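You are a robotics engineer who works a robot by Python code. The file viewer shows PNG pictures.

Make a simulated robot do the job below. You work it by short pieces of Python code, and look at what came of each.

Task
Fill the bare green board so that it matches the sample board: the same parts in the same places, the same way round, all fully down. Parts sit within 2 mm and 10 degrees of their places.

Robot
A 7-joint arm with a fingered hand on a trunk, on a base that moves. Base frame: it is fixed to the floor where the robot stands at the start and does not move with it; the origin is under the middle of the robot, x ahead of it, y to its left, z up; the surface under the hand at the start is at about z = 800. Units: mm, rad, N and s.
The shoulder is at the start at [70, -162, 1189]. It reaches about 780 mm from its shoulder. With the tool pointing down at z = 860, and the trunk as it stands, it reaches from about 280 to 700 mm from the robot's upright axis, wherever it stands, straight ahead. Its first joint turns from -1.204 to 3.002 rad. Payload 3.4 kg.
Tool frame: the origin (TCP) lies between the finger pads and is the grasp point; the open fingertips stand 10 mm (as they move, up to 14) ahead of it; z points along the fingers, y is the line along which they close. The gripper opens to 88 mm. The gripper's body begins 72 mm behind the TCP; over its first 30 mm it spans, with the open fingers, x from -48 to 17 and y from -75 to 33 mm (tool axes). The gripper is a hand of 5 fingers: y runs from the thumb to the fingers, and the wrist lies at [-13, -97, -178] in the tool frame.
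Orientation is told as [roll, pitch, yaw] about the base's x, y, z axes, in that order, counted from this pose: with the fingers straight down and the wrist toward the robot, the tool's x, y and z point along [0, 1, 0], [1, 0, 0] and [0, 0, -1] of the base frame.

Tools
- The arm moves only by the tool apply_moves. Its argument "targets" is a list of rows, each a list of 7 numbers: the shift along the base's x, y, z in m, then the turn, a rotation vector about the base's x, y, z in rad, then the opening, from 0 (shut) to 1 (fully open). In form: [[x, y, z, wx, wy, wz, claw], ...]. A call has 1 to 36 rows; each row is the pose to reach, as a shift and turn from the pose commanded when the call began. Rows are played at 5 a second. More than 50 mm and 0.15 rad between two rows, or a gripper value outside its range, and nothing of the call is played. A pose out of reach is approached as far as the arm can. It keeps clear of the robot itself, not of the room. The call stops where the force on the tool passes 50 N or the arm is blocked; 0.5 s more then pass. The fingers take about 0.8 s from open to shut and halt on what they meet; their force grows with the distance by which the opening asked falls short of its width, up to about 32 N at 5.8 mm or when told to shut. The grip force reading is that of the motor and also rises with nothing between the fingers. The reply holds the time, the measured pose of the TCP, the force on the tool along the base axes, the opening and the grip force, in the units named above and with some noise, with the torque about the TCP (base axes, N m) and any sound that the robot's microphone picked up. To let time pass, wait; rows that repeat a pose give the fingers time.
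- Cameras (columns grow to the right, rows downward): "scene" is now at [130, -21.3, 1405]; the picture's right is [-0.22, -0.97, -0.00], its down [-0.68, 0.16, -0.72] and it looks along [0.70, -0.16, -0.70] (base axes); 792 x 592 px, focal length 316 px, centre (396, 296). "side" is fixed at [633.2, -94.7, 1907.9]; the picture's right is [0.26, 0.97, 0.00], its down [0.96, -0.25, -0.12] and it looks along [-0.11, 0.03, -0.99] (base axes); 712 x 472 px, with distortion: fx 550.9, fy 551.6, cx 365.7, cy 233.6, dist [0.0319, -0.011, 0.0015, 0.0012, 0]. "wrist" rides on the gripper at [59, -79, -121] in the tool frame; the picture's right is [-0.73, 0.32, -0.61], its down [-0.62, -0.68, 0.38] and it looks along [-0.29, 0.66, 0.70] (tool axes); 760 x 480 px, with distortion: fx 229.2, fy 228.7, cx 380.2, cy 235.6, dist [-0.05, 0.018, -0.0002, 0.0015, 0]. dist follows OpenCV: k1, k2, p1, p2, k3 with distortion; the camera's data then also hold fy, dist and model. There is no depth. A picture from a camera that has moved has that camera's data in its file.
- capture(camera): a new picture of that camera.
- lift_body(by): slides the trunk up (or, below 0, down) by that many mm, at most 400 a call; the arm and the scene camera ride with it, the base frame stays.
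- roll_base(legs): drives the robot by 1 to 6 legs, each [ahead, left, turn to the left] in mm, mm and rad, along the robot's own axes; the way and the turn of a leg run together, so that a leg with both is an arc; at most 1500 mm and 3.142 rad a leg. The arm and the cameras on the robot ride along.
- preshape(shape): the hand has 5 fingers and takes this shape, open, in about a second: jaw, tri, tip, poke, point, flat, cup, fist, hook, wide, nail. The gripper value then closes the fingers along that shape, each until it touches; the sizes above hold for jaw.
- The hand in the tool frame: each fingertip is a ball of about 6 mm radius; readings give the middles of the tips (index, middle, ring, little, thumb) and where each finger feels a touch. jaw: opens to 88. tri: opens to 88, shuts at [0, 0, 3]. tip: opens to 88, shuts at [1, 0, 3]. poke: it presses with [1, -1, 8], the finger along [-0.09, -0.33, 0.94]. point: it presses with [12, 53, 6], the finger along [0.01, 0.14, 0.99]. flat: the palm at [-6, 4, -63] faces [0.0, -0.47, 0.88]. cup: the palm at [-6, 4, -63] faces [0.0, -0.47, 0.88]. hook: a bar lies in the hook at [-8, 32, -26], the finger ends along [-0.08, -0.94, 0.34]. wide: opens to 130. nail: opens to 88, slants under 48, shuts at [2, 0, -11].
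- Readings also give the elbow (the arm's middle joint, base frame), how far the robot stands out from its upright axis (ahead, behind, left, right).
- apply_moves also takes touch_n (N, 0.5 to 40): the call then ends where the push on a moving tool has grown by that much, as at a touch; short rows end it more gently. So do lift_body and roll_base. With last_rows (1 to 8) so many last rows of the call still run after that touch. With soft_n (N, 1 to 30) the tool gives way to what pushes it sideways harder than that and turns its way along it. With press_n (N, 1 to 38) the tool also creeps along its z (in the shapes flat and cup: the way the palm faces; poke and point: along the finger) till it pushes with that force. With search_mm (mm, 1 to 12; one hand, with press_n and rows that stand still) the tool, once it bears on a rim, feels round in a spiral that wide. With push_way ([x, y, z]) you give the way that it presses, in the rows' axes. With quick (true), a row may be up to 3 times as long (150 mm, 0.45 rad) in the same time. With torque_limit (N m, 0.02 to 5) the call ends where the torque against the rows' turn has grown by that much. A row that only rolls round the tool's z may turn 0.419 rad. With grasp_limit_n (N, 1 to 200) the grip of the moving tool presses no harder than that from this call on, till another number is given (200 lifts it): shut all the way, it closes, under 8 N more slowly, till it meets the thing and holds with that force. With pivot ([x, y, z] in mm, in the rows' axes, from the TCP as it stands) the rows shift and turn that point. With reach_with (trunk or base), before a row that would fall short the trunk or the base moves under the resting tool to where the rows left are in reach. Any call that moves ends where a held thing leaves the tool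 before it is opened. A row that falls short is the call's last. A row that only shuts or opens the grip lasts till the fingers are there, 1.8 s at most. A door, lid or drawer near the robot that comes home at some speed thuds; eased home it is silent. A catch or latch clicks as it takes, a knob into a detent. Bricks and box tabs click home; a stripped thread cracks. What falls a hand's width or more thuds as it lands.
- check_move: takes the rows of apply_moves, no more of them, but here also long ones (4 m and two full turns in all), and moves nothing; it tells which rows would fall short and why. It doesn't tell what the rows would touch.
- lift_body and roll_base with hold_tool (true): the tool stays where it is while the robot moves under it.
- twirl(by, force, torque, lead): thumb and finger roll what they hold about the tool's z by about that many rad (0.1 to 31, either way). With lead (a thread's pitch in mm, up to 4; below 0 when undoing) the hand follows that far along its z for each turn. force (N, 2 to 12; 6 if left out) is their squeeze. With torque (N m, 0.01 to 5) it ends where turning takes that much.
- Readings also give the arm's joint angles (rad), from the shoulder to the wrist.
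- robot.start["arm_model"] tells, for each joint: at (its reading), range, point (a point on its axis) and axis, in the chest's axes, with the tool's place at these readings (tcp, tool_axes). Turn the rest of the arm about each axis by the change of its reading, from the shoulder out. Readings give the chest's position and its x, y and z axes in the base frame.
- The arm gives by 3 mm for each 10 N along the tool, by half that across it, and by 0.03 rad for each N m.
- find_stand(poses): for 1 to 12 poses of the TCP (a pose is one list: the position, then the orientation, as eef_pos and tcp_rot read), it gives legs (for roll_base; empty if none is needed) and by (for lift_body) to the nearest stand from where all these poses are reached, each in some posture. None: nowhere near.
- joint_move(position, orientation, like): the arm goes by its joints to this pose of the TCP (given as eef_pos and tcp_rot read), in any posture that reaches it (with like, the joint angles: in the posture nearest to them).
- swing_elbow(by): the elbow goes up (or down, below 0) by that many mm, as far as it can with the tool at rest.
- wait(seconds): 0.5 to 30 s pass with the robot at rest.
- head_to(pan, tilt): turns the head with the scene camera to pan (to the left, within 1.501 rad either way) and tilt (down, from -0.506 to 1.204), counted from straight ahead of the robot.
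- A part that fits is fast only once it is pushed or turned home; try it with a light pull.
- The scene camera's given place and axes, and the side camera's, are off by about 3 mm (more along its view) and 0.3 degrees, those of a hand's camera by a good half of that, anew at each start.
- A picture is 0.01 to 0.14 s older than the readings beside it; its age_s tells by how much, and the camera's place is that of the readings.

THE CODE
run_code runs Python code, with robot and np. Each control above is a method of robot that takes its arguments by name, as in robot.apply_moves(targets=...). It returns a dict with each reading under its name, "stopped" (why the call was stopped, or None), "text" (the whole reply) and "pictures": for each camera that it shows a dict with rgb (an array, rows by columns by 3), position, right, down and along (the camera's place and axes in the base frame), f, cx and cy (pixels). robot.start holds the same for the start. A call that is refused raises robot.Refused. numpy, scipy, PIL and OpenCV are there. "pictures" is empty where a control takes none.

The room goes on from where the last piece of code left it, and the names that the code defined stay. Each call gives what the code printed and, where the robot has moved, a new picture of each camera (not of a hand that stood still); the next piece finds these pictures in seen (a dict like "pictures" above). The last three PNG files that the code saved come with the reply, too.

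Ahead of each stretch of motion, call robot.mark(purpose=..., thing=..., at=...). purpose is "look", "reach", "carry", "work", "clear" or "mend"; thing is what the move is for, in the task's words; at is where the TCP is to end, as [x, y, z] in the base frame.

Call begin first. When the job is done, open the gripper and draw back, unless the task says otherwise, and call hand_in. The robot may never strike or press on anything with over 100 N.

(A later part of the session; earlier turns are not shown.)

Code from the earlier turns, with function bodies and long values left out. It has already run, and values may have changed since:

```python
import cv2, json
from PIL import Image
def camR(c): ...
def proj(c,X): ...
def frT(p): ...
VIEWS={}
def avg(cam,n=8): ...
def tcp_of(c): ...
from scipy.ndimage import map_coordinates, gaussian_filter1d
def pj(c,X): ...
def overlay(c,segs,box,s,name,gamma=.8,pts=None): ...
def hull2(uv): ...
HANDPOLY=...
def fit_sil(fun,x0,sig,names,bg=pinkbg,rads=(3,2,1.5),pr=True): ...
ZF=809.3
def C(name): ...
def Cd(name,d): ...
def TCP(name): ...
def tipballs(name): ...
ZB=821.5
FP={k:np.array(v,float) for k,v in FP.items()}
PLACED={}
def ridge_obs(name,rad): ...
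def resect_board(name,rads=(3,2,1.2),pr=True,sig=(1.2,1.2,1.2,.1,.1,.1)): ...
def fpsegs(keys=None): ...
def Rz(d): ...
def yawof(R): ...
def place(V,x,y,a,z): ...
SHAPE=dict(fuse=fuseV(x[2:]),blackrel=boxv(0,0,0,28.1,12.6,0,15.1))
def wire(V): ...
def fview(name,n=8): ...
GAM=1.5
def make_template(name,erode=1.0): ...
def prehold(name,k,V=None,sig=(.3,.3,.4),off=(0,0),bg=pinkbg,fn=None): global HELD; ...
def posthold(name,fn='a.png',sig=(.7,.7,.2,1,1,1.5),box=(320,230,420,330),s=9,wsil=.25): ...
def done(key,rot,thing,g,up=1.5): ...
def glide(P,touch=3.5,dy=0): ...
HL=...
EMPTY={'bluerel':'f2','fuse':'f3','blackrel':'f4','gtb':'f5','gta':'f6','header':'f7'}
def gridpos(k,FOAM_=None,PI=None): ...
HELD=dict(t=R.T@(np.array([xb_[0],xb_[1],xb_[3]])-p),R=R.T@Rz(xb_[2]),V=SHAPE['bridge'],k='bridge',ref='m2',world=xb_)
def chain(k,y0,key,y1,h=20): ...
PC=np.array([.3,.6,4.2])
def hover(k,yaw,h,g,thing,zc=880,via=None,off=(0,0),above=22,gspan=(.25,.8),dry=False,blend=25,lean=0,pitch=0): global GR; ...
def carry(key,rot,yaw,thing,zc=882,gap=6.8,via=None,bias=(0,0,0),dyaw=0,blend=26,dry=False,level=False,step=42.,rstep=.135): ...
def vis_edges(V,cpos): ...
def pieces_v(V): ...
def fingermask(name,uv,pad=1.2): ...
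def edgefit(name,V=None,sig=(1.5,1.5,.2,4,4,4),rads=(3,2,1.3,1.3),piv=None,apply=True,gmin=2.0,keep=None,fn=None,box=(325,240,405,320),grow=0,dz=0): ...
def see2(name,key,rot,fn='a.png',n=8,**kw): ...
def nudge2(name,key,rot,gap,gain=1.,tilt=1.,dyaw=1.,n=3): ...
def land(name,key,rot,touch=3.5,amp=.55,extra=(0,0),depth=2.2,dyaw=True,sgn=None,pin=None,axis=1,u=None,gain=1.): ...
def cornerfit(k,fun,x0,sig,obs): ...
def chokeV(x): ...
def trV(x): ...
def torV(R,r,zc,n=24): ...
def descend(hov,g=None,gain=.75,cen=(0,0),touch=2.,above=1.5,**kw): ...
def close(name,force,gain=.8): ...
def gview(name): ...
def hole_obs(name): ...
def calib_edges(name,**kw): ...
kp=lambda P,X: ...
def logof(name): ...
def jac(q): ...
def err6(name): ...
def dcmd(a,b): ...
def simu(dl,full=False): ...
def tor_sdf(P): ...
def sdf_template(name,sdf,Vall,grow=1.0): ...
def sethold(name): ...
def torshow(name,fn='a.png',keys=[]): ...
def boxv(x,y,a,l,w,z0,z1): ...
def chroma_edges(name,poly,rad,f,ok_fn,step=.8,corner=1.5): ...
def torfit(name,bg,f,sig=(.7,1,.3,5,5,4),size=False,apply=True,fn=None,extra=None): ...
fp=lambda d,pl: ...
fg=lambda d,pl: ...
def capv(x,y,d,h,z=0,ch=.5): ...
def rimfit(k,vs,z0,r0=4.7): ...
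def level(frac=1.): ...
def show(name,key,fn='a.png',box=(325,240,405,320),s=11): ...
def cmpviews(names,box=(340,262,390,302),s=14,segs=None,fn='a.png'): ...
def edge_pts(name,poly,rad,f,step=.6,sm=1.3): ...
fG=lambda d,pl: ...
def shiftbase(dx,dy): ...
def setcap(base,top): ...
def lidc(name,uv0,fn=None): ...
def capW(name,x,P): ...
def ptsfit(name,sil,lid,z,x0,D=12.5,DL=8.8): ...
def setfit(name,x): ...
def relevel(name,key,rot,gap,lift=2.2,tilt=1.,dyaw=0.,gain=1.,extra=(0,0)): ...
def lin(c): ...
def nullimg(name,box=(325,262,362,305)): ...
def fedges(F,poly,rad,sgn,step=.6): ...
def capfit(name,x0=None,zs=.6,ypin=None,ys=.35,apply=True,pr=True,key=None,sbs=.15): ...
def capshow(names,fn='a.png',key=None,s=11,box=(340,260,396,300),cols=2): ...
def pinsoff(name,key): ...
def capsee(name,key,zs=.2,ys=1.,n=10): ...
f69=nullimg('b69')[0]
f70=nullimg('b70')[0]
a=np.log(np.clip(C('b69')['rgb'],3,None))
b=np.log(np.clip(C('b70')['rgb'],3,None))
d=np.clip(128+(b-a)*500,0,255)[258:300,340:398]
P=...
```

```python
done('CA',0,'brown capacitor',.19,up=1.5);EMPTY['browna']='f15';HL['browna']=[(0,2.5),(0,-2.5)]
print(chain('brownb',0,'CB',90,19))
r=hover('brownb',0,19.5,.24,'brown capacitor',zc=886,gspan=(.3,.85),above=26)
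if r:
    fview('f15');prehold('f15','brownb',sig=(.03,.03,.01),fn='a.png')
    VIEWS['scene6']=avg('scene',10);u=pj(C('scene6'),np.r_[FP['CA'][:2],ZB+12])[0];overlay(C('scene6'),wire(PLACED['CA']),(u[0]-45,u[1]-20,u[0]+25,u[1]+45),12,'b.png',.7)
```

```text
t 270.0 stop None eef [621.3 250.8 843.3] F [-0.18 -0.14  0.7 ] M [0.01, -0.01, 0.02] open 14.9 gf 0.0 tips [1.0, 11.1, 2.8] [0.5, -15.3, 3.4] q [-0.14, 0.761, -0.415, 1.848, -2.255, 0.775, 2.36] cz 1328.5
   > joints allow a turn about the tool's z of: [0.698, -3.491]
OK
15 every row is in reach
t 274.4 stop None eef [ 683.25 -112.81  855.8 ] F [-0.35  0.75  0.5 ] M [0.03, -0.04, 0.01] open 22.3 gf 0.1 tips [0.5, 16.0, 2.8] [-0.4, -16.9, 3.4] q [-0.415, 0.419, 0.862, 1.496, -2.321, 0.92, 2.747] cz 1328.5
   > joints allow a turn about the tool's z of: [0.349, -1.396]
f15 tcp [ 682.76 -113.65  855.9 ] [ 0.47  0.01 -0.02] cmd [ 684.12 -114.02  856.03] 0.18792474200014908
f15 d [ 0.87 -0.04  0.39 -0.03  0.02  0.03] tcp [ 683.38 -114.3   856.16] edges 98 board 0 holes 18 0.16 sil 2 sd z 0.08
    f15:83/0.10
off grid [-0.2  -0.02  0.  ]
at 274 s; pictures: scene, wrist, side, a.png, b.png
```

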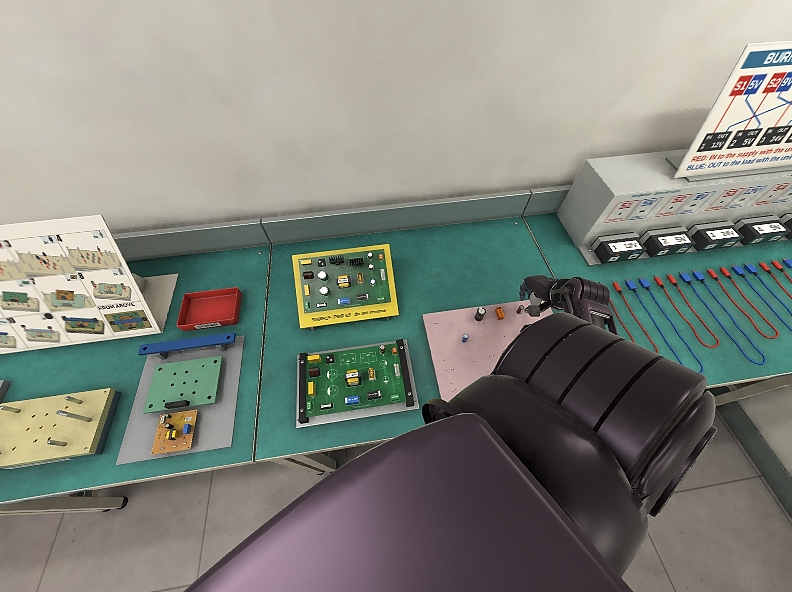

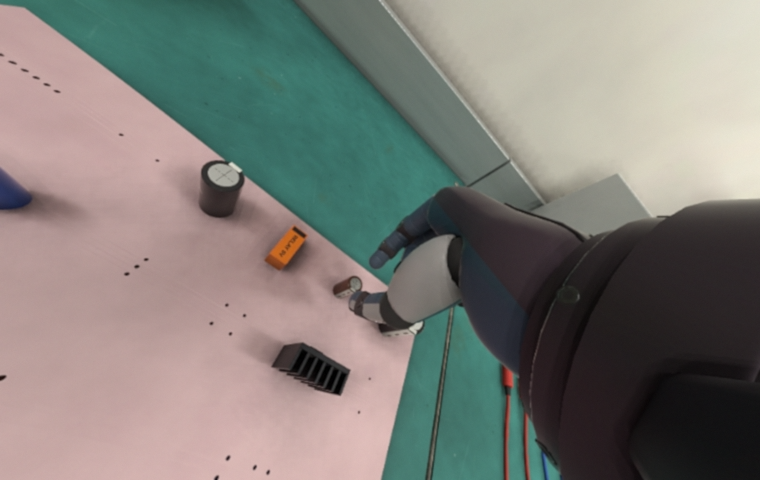

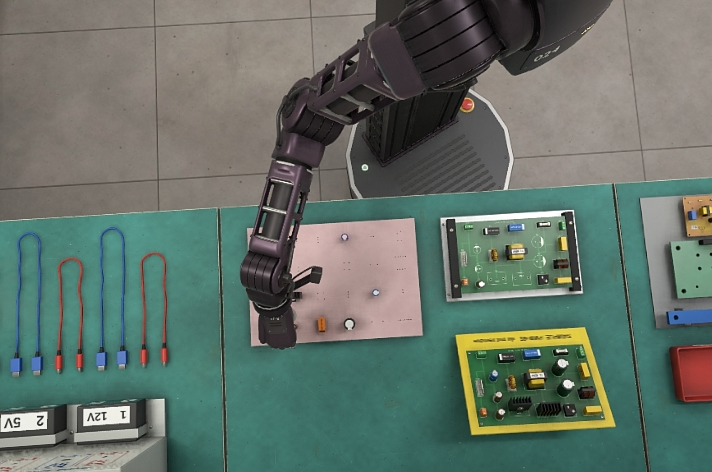

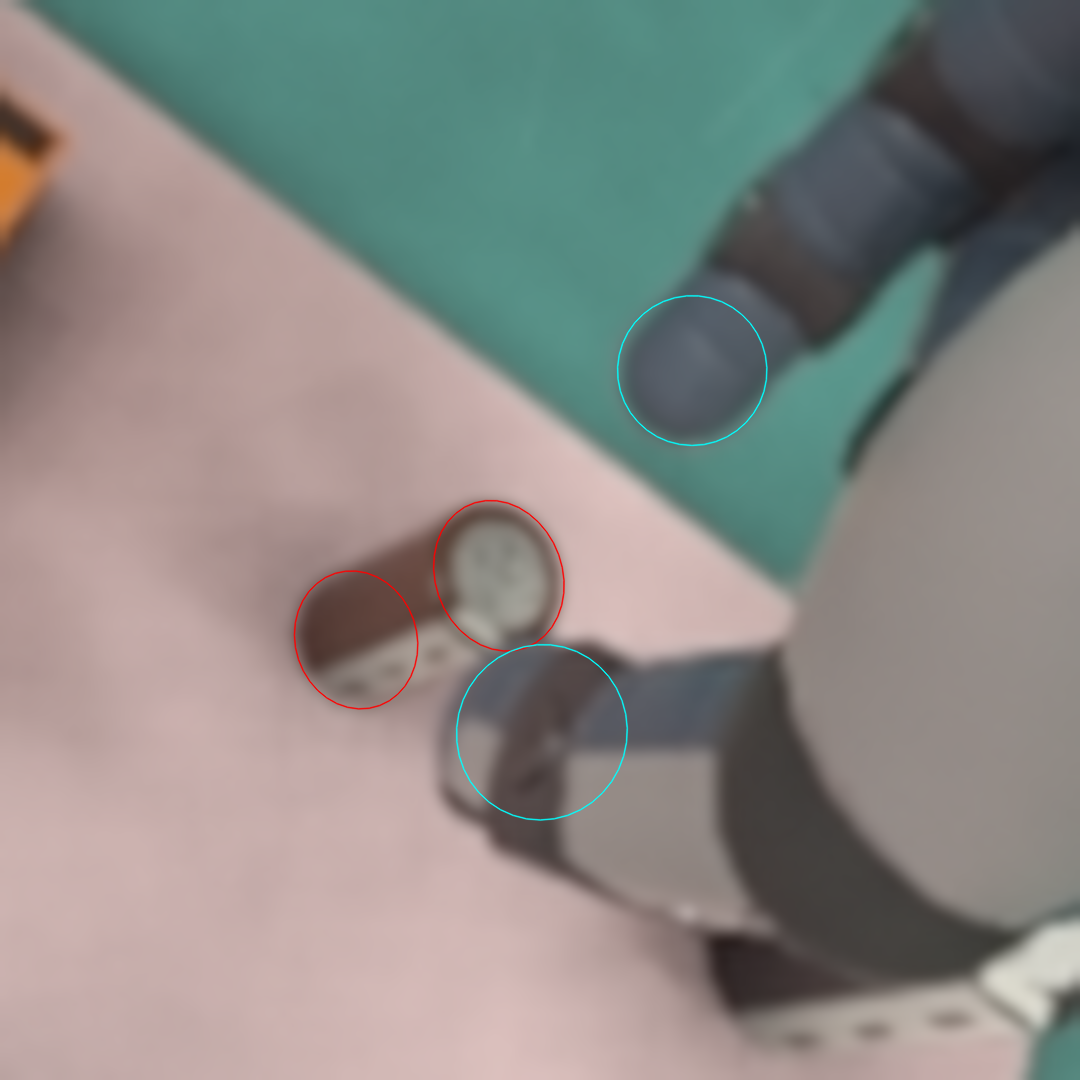

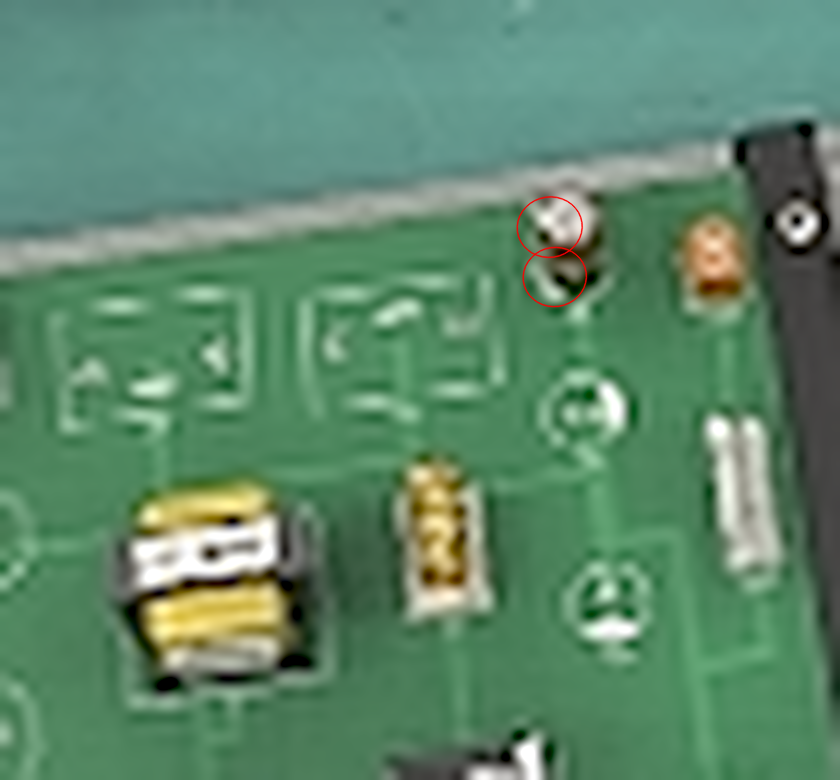

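```python
print(PC);HELD['world'][:2]=gridpos('brownb')+[-.1,0]
r=descend('f15',gain=.75,cen=(0,.2))
if r:
    gview('g15');x=HELD['world'];print(GR['T'],TCP('g15')[0])
    print(fit_sil(lambda x:place(SHAPE['browna'],x[0],x[1],0,ZF),x[:2],(.5,.5),['g15'],rads=(2,1.5))-x[:2])
    overlay(C('g15'),wire(place(SHAPE['browna'],*x,ZF))+tipballs('g15'),(325,240,405,320),11,'a.png',.7)
```

```text
[0.3 0.6 4.2]
hover err [-0.74 -0.28  0.13 -0.16] aim [ 684.58 -114.01  831.48    0.19]
t 276.1 stop None eef [ 681.86 -114.    832.1 ] F [-1.14  0.08  0.3 ] M [0.02, 0.02, -0.01] open 22.3 gf 0.1 tips [0.5, 16.0, 2.8] [-0.4, -16.9, 3.4] q [-0.387, 0.408, 0.841, 1.405, -2.304, 0.855, 2.683] cz 1328.5
   > joints allow a turn about the tool's z of: [0.349, -1.222]
g15 tcp [ 682.19 -113.92  832.56] [ 0.47 -0.03  0.13] cmd [ 684.58 -114.01  831.48] 0.18792474200014908
g15 d [ 0.26  0.37  0.22  0.03  0.06 -0.04] tcp [ 682.04 -114.3   832.29] edges 85 board 0 holes 11 0.14 sil 2 sd z 0.11
[ 684.02 -114.22  830.03    0.19] [ 682.04 -114.3   832.29]
    g15:79/0.20
[-0.13 -0.04]
at 276 s; pictures: scene, wrist, side, a.png
```

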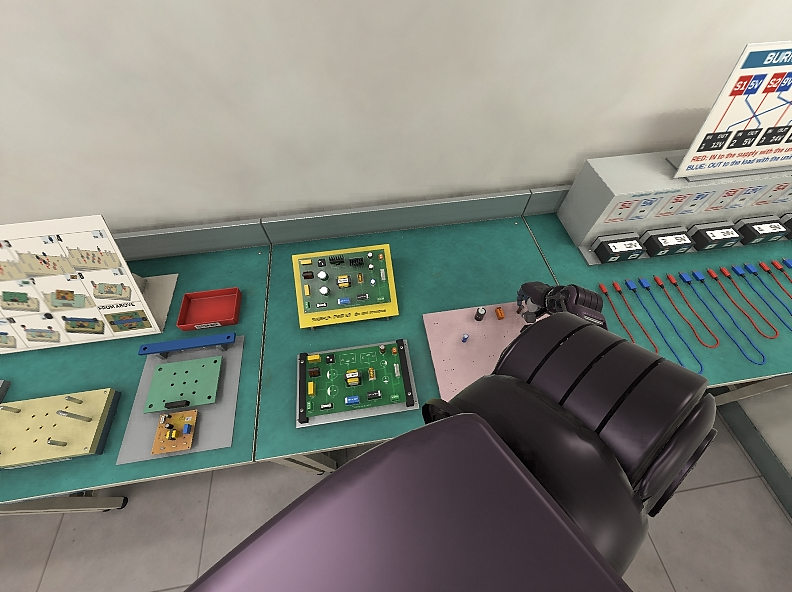

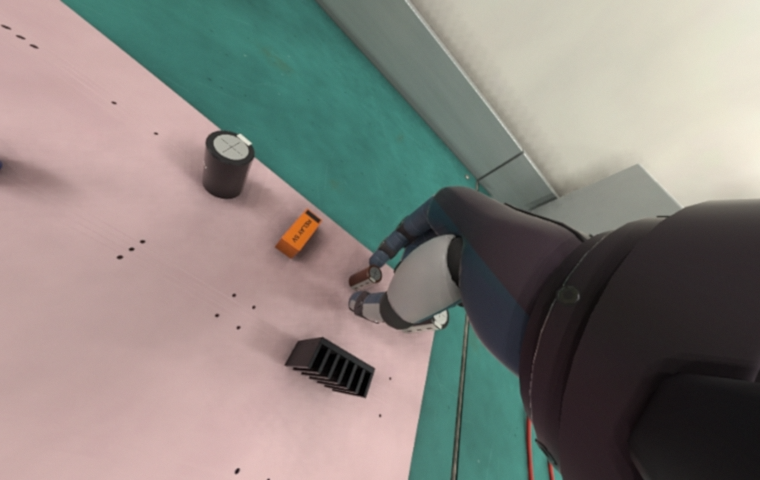

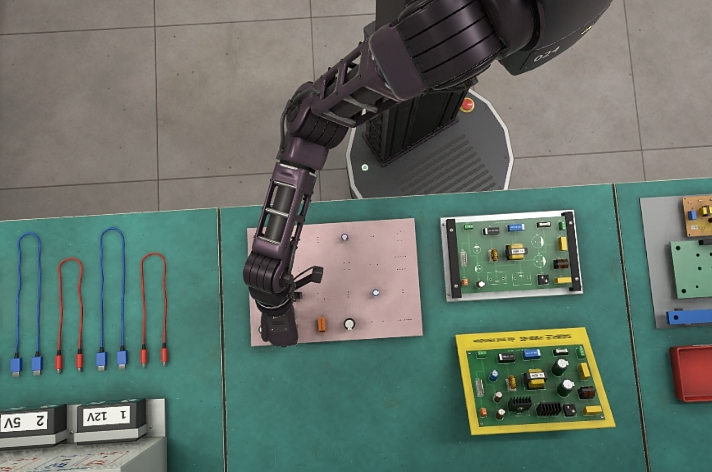

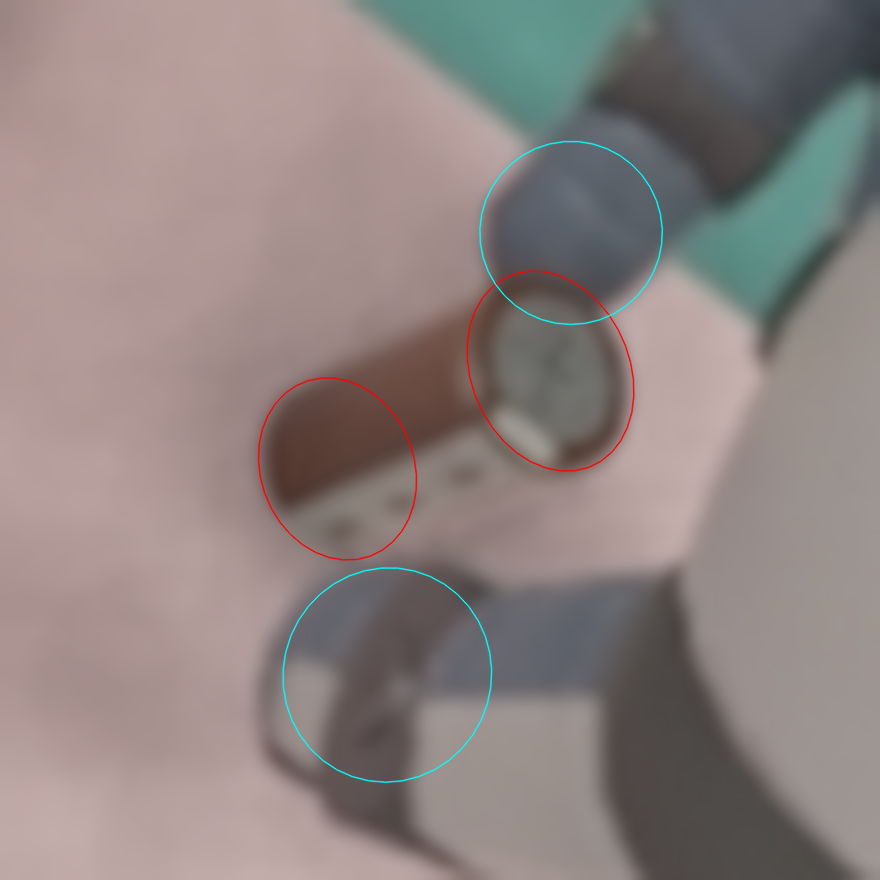

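```python
sethold('g15');make_template('g15');GR['T'][2]=ZF+20.;GR['T'][0]+=.4
r=close('g15',8,gain=.9)
fview('h15');posthold('h15',box=(325,240,405,320),s=11)
```

```text
last bit [ 2.15  0.07 -1.58]
t 277.6 stop None eef [ 684.88 -113.81  830.7 ] F [-0.43  0.63 -0.7 ] M [-0.05, -0.01, 0.0] open 7.5 gf 7.9 tips [0.9, 10.2, 4.0] [0.3, -10.9, 1.9] q [-0.377, 0.412, 0.836, 1.393, -2.307, 0.85, 2.681] cz 1328.5
   > touch: [[-0.8, 7.4, 3.7], -, -, -, [-0.5, -6.1, 2.5]]
   > joints allow a turn about the tool's z of: [0.349, -1.222]
h15 tcp [ 683.38 -112.16  829.95] [0.59 0.04 0.07] cmd [ 686.73 -113.94  829.89] 0.18792474200014908
h15 d [ 1.56 -0.15  0.91  0.01  0.01  0.05] tcp [ 684.57 -113.47  830.3 ] edges 83 board 0 holes 11 0.15 sil 2 sd z 0.1
h15 track [-0.17  0.79 -0.06  2.33  0.03  0.09] sd [0.12 0.17 0.19 0.59 0.46 0.99] res 0.036 base shift [-0.16  0.17 -0.07]
in tool [-0.6   0.24 19.7 ]
at 278 s; pictures: scene, wrist, side, a.png
```

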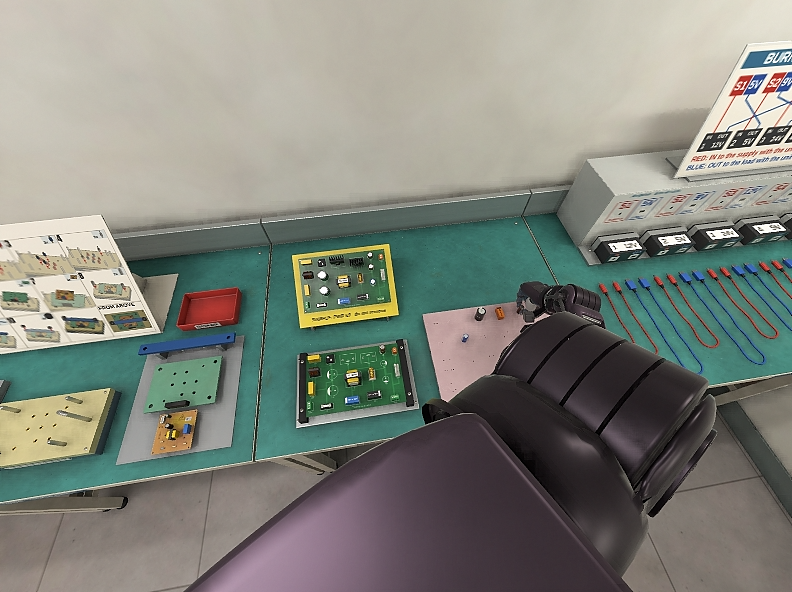

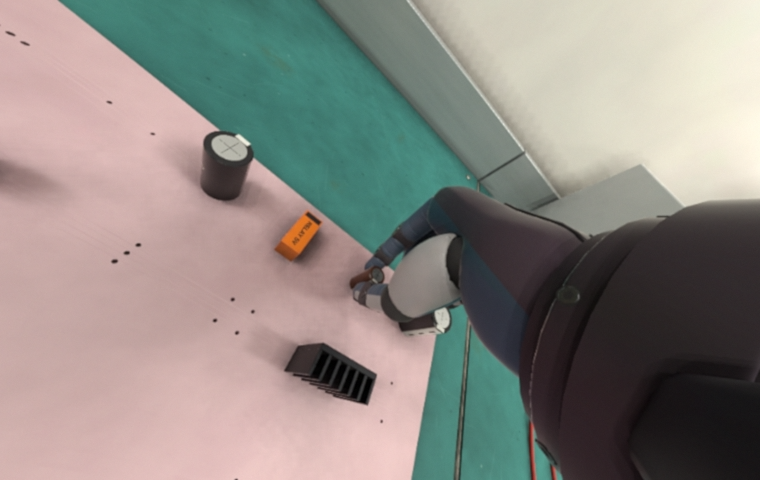

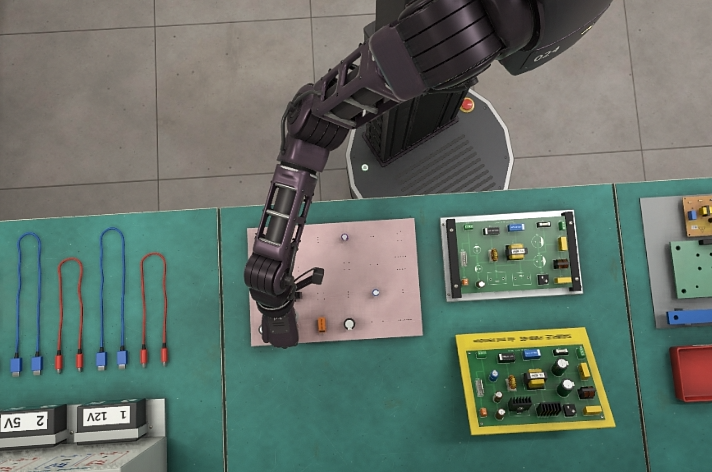

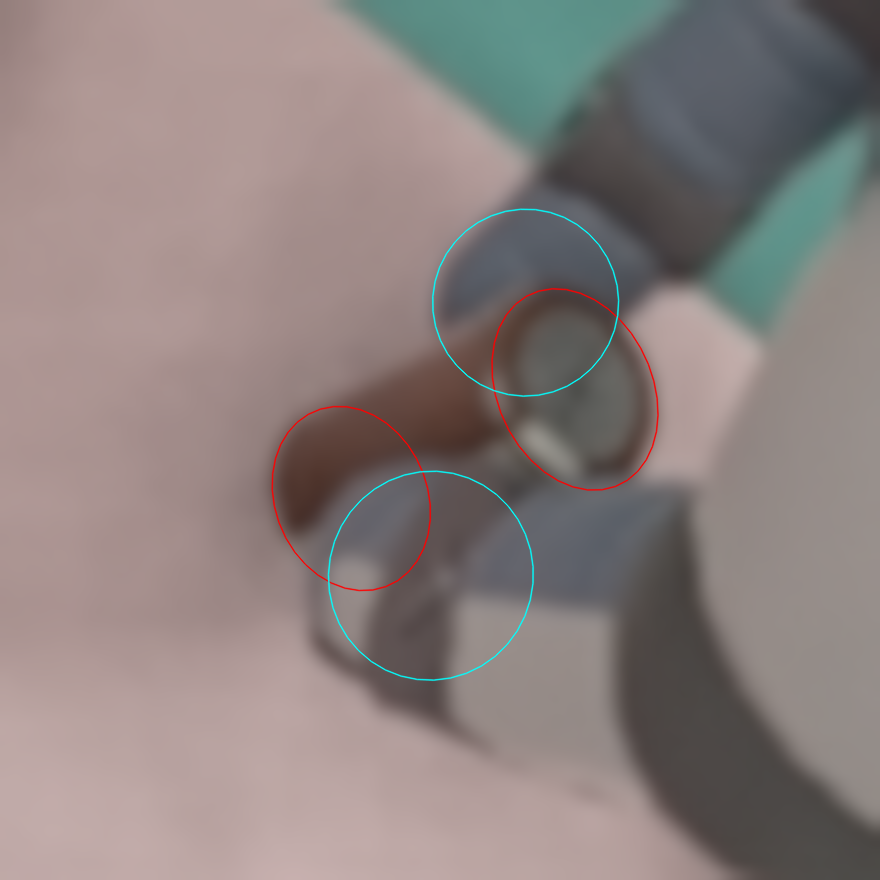

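```python
level(.5)
r=carry('CB',90,90,'brown capacitor',gap=6.8,zc=884,bias=(1.8,-2.5,0))
if r:
    capsee('b73','CB',zs=.15,ys=1.5);capshow(['b73'],key='CB',s=16,cols=1);show('b73','CB','b.png')
```

```text
[-0.6   0.56 19.69]
18 every row is in reach lean [1.1  0.54 0.01]
t 281.7 stop None eef [590.39 248.81 851.7 ] F [-0.12  1.1  -0.1 ] M [0.01, 0.0, 0.01] open 7.4 gf 8.5 tips [0.6, 8.5, 3.2] [0.3, -10.9, 1.9] q [-0.223, 0.55, -0.113, 1.85, -2.105, 1.121, 2.18] cz 1329.0
   > touch: [[0.4, 6.5, 3.3], -, -, -, [0.1, -6.5, 2.6]]
   > joints allow a turn about the tool's z of: [0.873, -4.014]
b73 tcp [591.46 249.43 852.78] [ 0.69 -0.85 89.96] cmd [594.63 249.1  850.71] 90.1069264823862
b73 d [-0.25  0.33  0.05  0.03 -0.03 -0.03] n 66 med 0.217 tcp [591.58 249.13 852.48]
b73 [-0.4  -0.05 -0.29  1.4  19.68  0.24] n 57 14 med 0.17 ypin 0.86 -0.85 pins [-1.53 -3.32] gap 8.57 lean [0.44 2.48]
arm err [-3.05  0.03  1.77 -0.2 ]
at 282 s; pictures: scene, wrist, side, a.png, b.png
```

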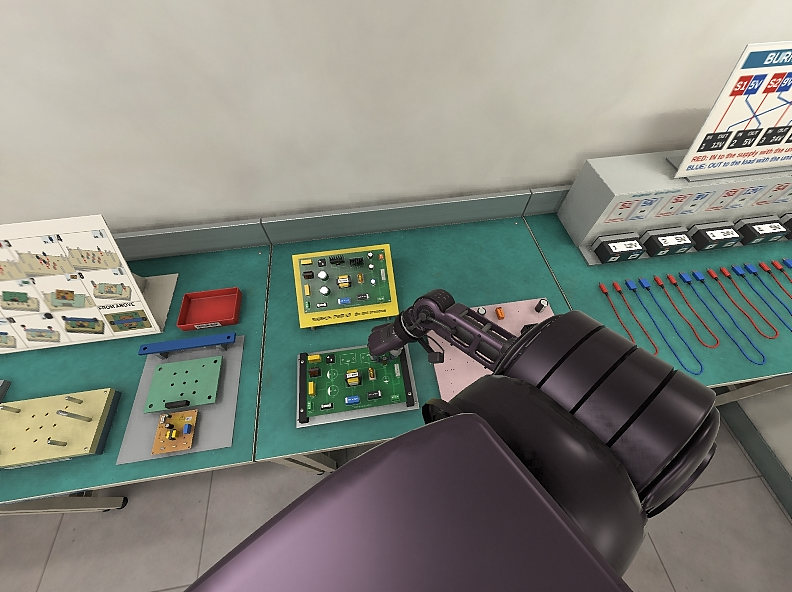

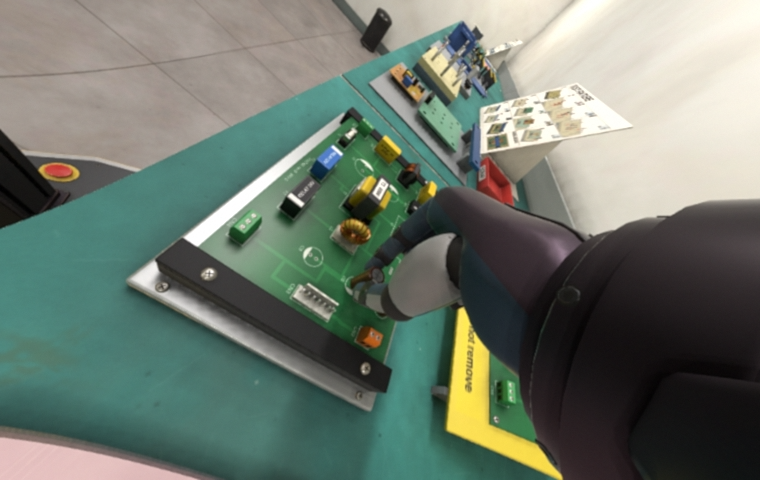

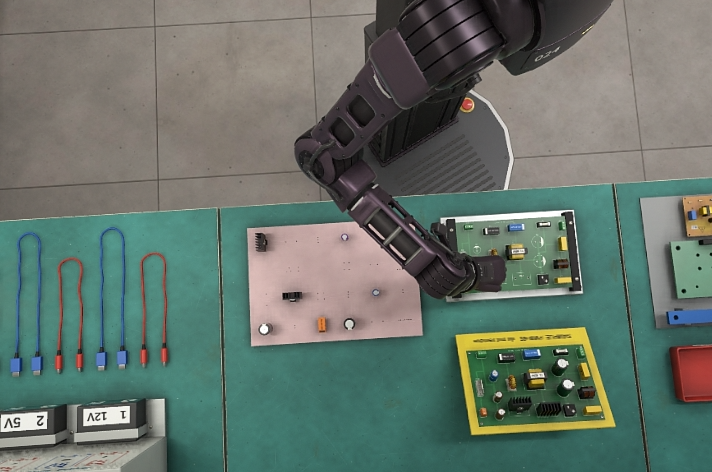

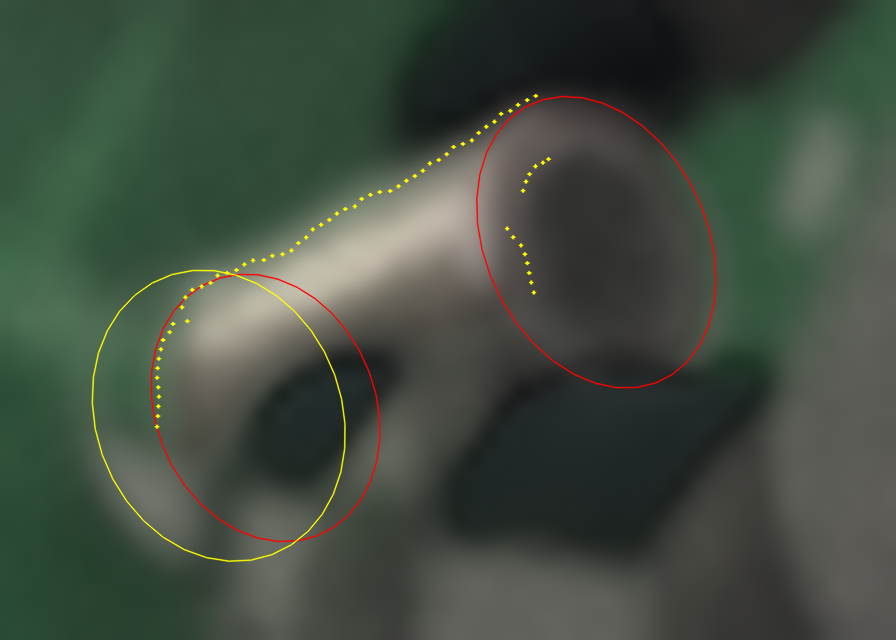

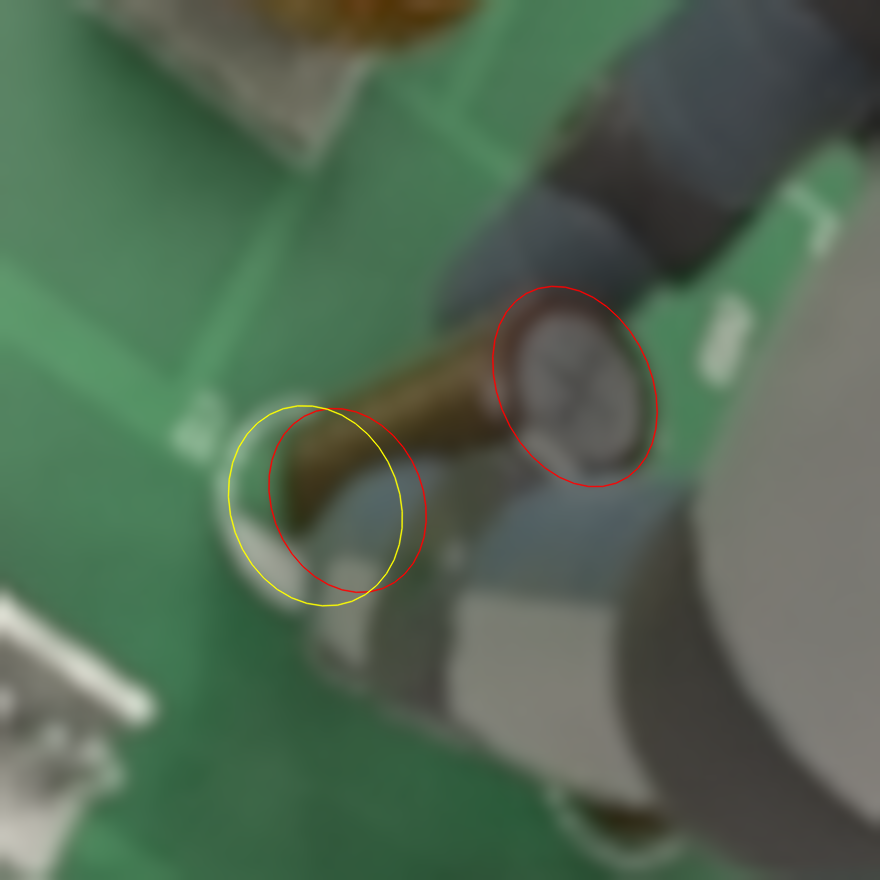

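```python
def bshow(name,fn='a.png',box=(200,110,440,370),s=5):
    i,uv,n=ridge_obs(name,1.5);overlay(C(name),[(q,(255,0,0)) for q in fpsegs(list(FP))],box,s,fn,.7,pts=uv)
resect_board('b73',rads=(4,3,2,1.5,1.2));bshow('b73')
```

```text
b73 d [-0.25  0.31  0.01  0.03 -0.03 -0.03] n 67 med 0.22 tcp [591.56 249.1  852.51]
at 282 s; pictures: a.png
```

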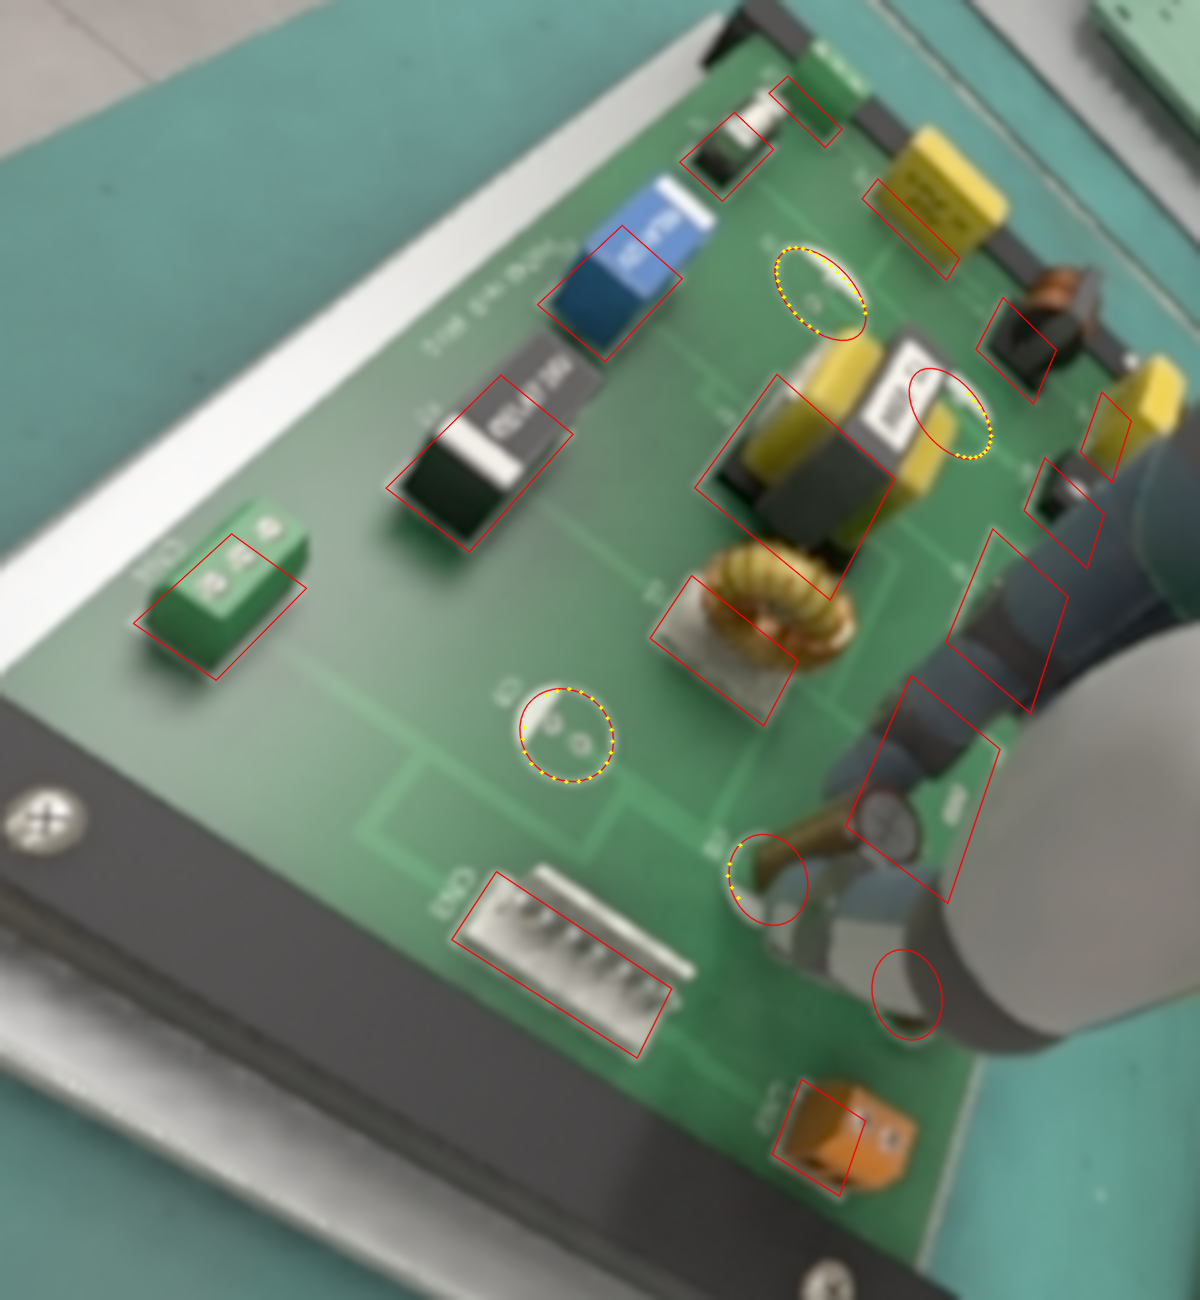

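```python
print(HANDPOLY.shape)
for n in [k for k in VIEWS if k[0]=='b']:
    v=VIEWS[n];print(n,np.round(TCP(n)[0]),round(yawof(TCP(n)[1])),len(v.get('placed',{})),'held' in v,end=' | ')
```

```text
(17, 2)
b1 [518. 330. 854.] 90 0 True | b2 [516. 329. 846.] 89 0 True | b3 [516. 329. 841.] 90 0 True | b4 [518. 328. 842.] 90 0 True | b5 [519. 329. 836.] 91 0 True | b6 [517. 329. 836.] 91 0 True | b7 [514. 387. 843.] 89 1 True | b8 [515. 387. 840.] 90 1 True | b9 [514. 386. 839.] 90 1 True | b10 [514. 384. 841.] 90 1 True | b11 [513. 386. 842.] 93 1 True | b12 [514. 388. 838.] 93 1 True | b13 [512. 386. 841.] 89 1 True | b14 [513. 388. 836.] 89 1 True | b15 [513. 388. 835.] 89 1 True | b16 [512. 387. 835.] 89 1 True | b17 [523. 283. 844.] 91 2 True | b18 [523. 282. 841.] 91 2 True | b19 [522. 282. 841.] 90 2 True | b20 [522. 282. 841.] 90 2 True | b21 [523. 283. 841.] 90 2 True | b22 [524. 282. 837.] 91 2 True | b23 [523. 282. 837.] 91 2 True | b24 [509. 239. 844.] 90 3 True | b25 [509. 238. 841.] 90 3 True | b26 [510. 240. 837.] 90 3 True | b27 [519. 425. 842.] 180 4 True | b28 [520. 423. 841.] -179 4 True | b29 [518. 423. 840.] -178 4 True | b30 [518. 424. 841.] -178 4 True | b31 [518. 424. 836.] -178 4 True | b32 [571. 227. 843.] 0 5 True | b33 [572. 225. 843.] 0 5 True | b34 [571. 225. 838.] 0 5 True | b35 [571. 225. 837.] 0 5 True | b36 [618. 223. 844.] 1 6 True | b37 [616. 223. 838.] 1 6 True | b38 [625. 312. 875.] 153 7 False | b39 [618. 375. 840.] 90 7 True | b40 [620. 375. 837.] 91 7 True | b41 [620. 373. 836.] 93 7 True | b42 [621. 375. 836.] 93 7 True | b43 [620. 375. 836.] 93 7 True | b44 [624. 411. 851.] 91 8 True | b45 [624. 410. 843.] 91 8 True | b46 [549. 417. 851.] 90 9 True | b47 [553. 416. 848.] 91 9 True | b48 [553. 419. 847.] 91 9 True | b49 [553. 417.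 847.] 91 9 True | b50 [553. 417. 848.] 91 9 True | b51 [552. 418. 843.] 88 9 True | b52 [590. 413. 851.] 90 10 True | b53 [594. 409. 850.] 90 10 True | b54 [595. 412. 848.] 90 10 True | b55 [593. 411. 849.] 90 10 True | b56 [594. 410. 844.] 90 10 True | b57 [567. 284. 849.] 90 11 True | b58 [569. 282. 848.] 91 11 True | b59 [569. 282. 842.] 93 11 True | b60 [565. 326. 863.] 90 12 True | b61 [565. 324. 860.] 91 12 True | b62 [566. 324. 854.] 91 12 True | b63 [623. 251. 854.] 91 13 True | b64 [623. 248. 850.] 91 13 True | b65 [623. 251. 852.] 91 13 True | b66 [623. 251. 849.] 91 13 True | b67 [621. 249. 849.] 91 13 True | b68 [623. 250. 845.] 91 13 True | b69 [618. 251. 847.] 90 13 True | b70 [620. 252. 846.] 90 13 True | b71 [620. 252. 843.] 90 13 True | b72 [620. 251. 842.] 90 13 True | b73 [592. 249. 853.] 90 14 True |
at 282 s; pictures: none, as the robot has not moved
```

```python
GS=.3;GX=np.arange(494,642,GS);GY=np.arange(212,434,GS);GXY=np.stack(np.meshgrid(GX,GY,indexing='ij'),-1);G3=np.concatenate([GXY,np.full((*GXY.shape[:2],1),ZB)],-1)
def imask(name,pad=2.5):
    v=VIEWS[name];c=C(name);H,W=c['rgb'].shape[:2];m=np.zeros((H,W),np.uint8);cv2.fillPoly(m,[np.round(HANDPOLY).astype(np.int32)],1)
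    p,R=tcp_of(v)
    for t,b,r0,r1 in((v['tips'][0],np.array([415,222.]),9,20),(v['tips'][4],np.array([400,320.]),12,25)):
        a=proj(c,p+R@t)[0]
        for u in np.linspace(0,1,12):cv2.circle(m,tuple(int(q) for q in np.round(a+(b-a)*u)),int(r0+(r1-r0)*u),1,-1)
    for V in list(v.get('placed',{}).values())+([v['held']] if 'held' in v else []):
        cp=(frT(V)-c['position'])@camR(c).T;ok=(cp[:,2]>15)&(np.hypot(cp[:,0],cp[:,1])<2.6*cp[:,2])
        if ok.sum()>3:cv2.fillPoly(m,[np.round(hull2(pj(c,V[ok]))).astype(np.int32)],1)
    m[:3]=m[-3:]=1;m[:,:3]=m[:,-3:]=1
    return cv2.dilate(m,cv2.getStructuringElement(cv2.MORPH_ELLIPSE,(int(2*pad+1),)*2))
def gb(a,s):return cv2.GaussianBlur(a.astype(np.float32),(0,0),s/GS)
def brect(name,m=None,c=None):
    c=C(name) if c is None else c;P=G3[::4,::4];cp=(frT(P.reshape(-1,3))-c['position'])@camR(c).T;good=((cp[:,2]>20)&(np.hypot(cp[:,0],cp[:,1])<2.*cp[:,2])).reshape(P.shape[:2])
    uv=pj(c,G3.reshape(-1,3)).reshape(*G3.shape[:2],2).astype(np.float32);good=np.kron(good,np.ones((4,4)))[:len(GX),:len(GY)]>0
    L=(np.clip(c['rgb'],1,255).astype(np.float32)/255)**GAM;I=cv2.remap(np.ascontiguousarray(L@np.float32([.35,.45,.2])),uv[...,0],uv[...,1],cv2.INTER_CUBIC,borderValue=.1)
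    m=imask(name) if m is None else m;ok=good&(cv2.remap(m,uv[...,0],uv[...,1],cv2.INTER_NEAREST,borderValue=1)==0)
    du=np.gradient(uv,GS,axis=(0,1));a,b=du[0],du[1];tr=(a*a).sum(-1)+(b*b).sum(-1);det=np.abs(a[...,0]*b[...,1]-a[...,1]*b[...,0]);res=np.sqrt(np.maximum(tr/2-np.sqrt(np.maximum(tr*tr/4-det*det,0)),1e-6))
    return np.maximum(I,1e-3),ok,res
def hp(I,ok,s=2.5):
    m=gb(I*ok,s)/np.maximum(gb(ok,s),1e-3);return np.where(ok,(I-m)/np.sqrt(np.maximum(m,.02)),0)
import time;t0=time.time();num=0;den=0
for n in['b1','b3','b6','b7','b12','b17','b20','b23','b24','b26','b27','b29','b32','b33','b35','b36','b37','b39','b42','b44','b45','b46','b49','b52','b55','b57','b58','b60','b61','b62','b63','b69']:
    I,ok,res=brect(n);w=gb(ok,1.)**4*ok*np.clip(res,0,2.5)**4;num=num+hp(I,ok)*w;den=den+w
TEX=num/np.maximum(den,1e-6);TEXOK=(den>.3)&(GXY[...,1]>217)&(GXY[...,1]<430)&(GXY[...,0]>497)&(GXY[...,0]<637);print(time.time()-t0)
Image.fromarray(np.clip(128+TEX*500*TEXOK,0,255).astype(np.uint8)[::-1,::-1]).resize((len(GY)*2,len(GX)*2),Image.BICUBIC).save('a.png')
```

```text
5.000984191894531
at 282 s; pictures: a.png
```

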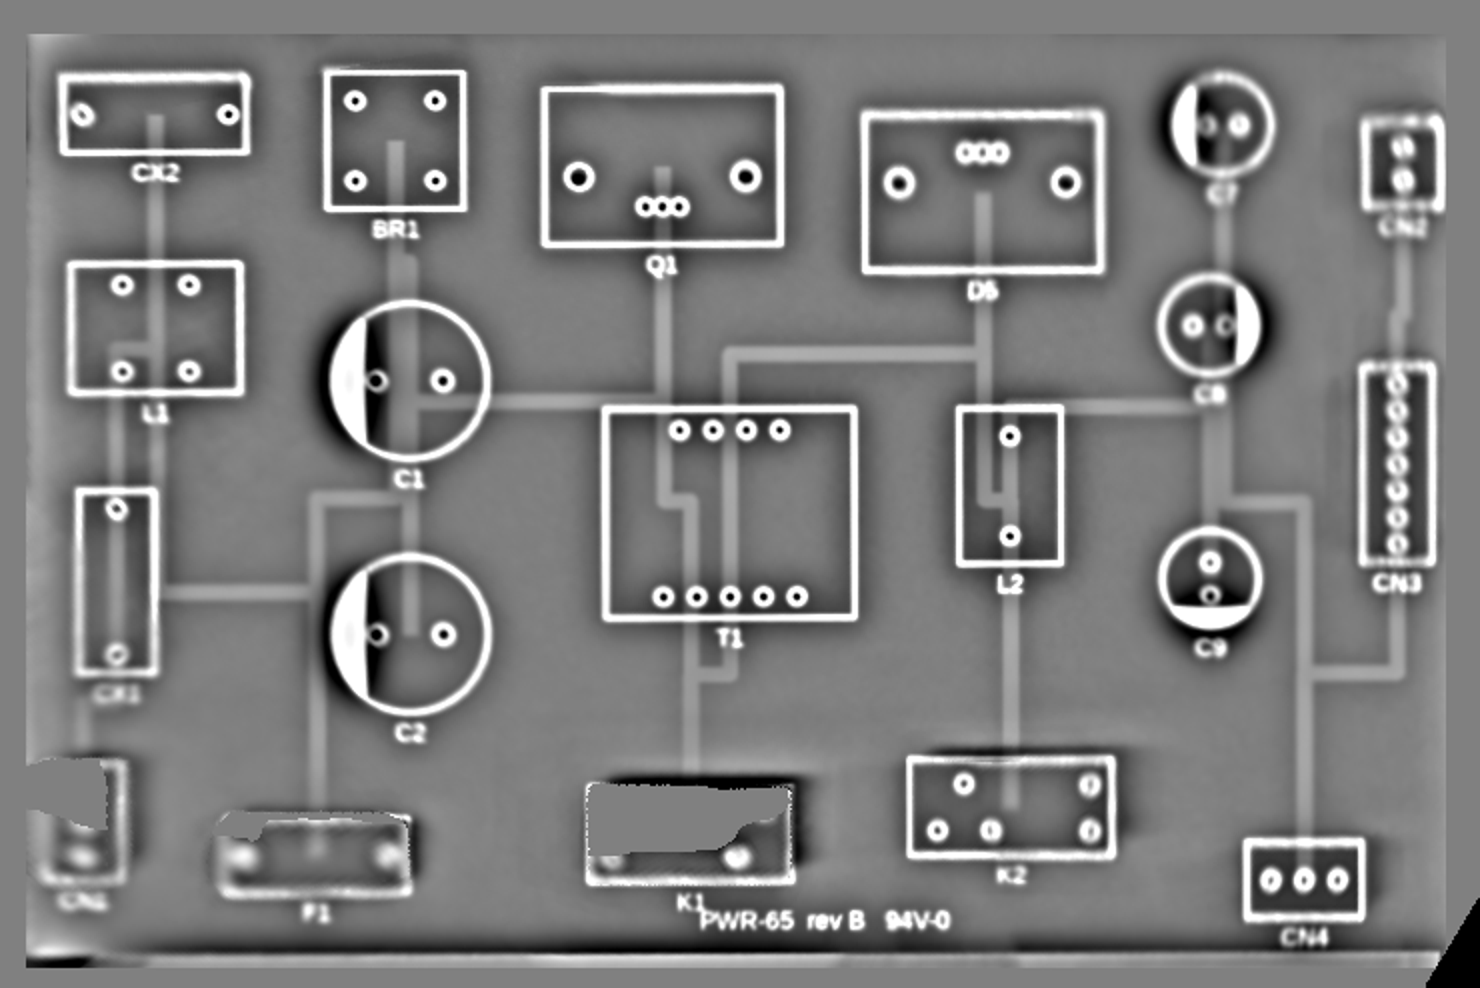

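```python
TEXOK&=(GXY[...,0]>501)&(GXY[...,0]<635)&(GXY[...,1]>219)&(GXY[...,1]<428)
def resect_tex(name,its=4,sig=(1.2,1.2,1.2,.1,.1,.1),pr=True,focus=None):
    sig=np.array(sig,float);d=np.array(VIEWS[name].get('d',np.zeros(6)),float);m=imask(name,2.)
    for it in range(its):
        c=Cd(name,d);I,ok,res=brect(name,m,c);ok&=TEXOK&(res>.35);H=hp(I,ok)
        T=0;ws=0
        for r0,s in((1.4,.15),(.9,.4),(.55,.8),(.35,1.3)):w=np.exp(-(np.log(res/r0)/.3)**2)+1e-9;T=T+w*gb(TEX,s);ws=ws+w
        T=T/ws;T=np.where(ok,T-gb(T*ok,2.5)/np.maximum(gb(ok,2.5),1e-3)*.6,0);H=H-gb(H*ok,2.5)/np.maximum(gb(ok,2.5),1e-3)*.6*ok
        g=np.clip(gb(H*T,4)/np.maximum(gb(T*T,4),1e-7),0,1.6);r=H-g*T;Gx,Gy=np.gradient(T,GS);Gx*=g;Gy*=g
        inn=gb(ok,.6)>.97;mag=np.hypot(Gx,Gy);sel=inn&(mag>.012);sel[::2]=False;sel[:,::2]=False
        X=G3[sel];uv=pj(c,X);Ju=np.stack([(pj(c,X+e)-uv)/.1 for e in([.1,0,0],[0,.1,0])],-1);J=np.stack([(pj(Cd(name,d+h),X)-uv)/h.sum() for h in np.diag([.1,.1,.1,.01,.01,.01])],-1)
        A=-np.einsum('ni,nij->nj',np.c_[Gx[sel],Gy[sel]],np.linalg.solve(Ju,J));loc=np.sqrt(gb(r*r*ok,2)/np.maximum(gb(ok,2),1e-3))[sel]+.004;y=r[sel];w0=np.clip(res[sel],0,1.5)*.25/loc
        if focus is not None:w0=w0/(1+(np.linalg.norm(X[:,:2]-focus,axis=1)/70)**2)
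        dd=np.zeros(6)
        for k in range(3):
            w=w0/np.sqrt(1+((y-A@dd)/(1.5*loc))**2);N=(A*w[:,None]).T@(A*w[:,None])+np.diag(1/sig**2);dd=np.linalg.solve(N,(A*w[:,None]).T@(y*w)-d/sig**2)
        d=d+dd
    VIEWS[name]['d']=d
    if pr:print(name,'tex d',d,'n',sel.sum(),'last step',np.abs(dd[:3]).max().round(2),'tcp',TCP(name)[0])
for n in['b59','b62','b64','b66','b68','b71','b72','b73']:
    p0=TCP(n)[0];d0=VIEWS[n]['d'].copy();resect_tex(n);print('   change',TCP(n)[0]-p0)
    if n!='b73':VIEWS[n]['d']=d0
def holefit(x,y,R=1.1):
    u=np.array([x,y],float);t=np.arange(24)*np.pi/12
    from scipy.optimize import minimize
    S=lambda P:map_coordinates(TEX,[(P[:,0]-GX[0])/GS,(P[:,1]-GY[0])/GS],order=3)
    f=lambda u:S(u+.25*R*np.c_[np.cos(t),np.sin(t)]).mean()-S(u+R*np.c_[np.cos(t),np.sin(t)]).mean()
    return minimize(f,u,method='Nelder-Mead',options=dict(initial_simplex=[u,u+[.15,0],u+[0,.15]],xatol=.01)).x
for key,H,R in[('CB',[(0,2.5),(0,-2.5)],1.1),('CC',[(2.5,0),(-2.5,0)],1.1),('BA',[(0,5),(0,-5)],1.4),('BB',[(0,5),(0,-5)],1.4),('HS1',[(-1.5,12.5),(-1.5,-12.5)],1.8),('HS1',[(-6,2.54),(-6,0),(-6,-2.54)],1.),('HS2',[(1.5,12.5),(1.5,-12.5)],1.8),('HS2',[(6,2.54),(6,0),(6,-2.54)],1.)]:
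    print(key,[holefit(*(FP[key][:2]+h),R)-FP[key][:2] for h in H])
```

```text
Traceback (most recent call last):
  File "code23", line 7, in Cd
    v=dict(VIEWS[name]);v['d']=d;return C(v)
                                        ~^^^
  File "code23", line 5, in C
    v=RAW(name);return adj(v,CAL['side' if v['f']>500 else 'wrist'])
                       ~~~^^^^^^^^^^^^^^^^^^^^^^^^^^^^^^^^^^^^^^^^^^
  File "code18", line 5, in adj
    R=camR(c);o=dict(c);o['position']=c['position']+R.T@d[:3]
  File "code3", line 5, in camR
    u,_,vt=np.linalg.svd(R); return u@vt
           ~~~~~~~~~~~~~^^^
numpy.linalg.LinAlgError: SVD did not converge
at 282 s; pictures: none, as the robot has not moved
```

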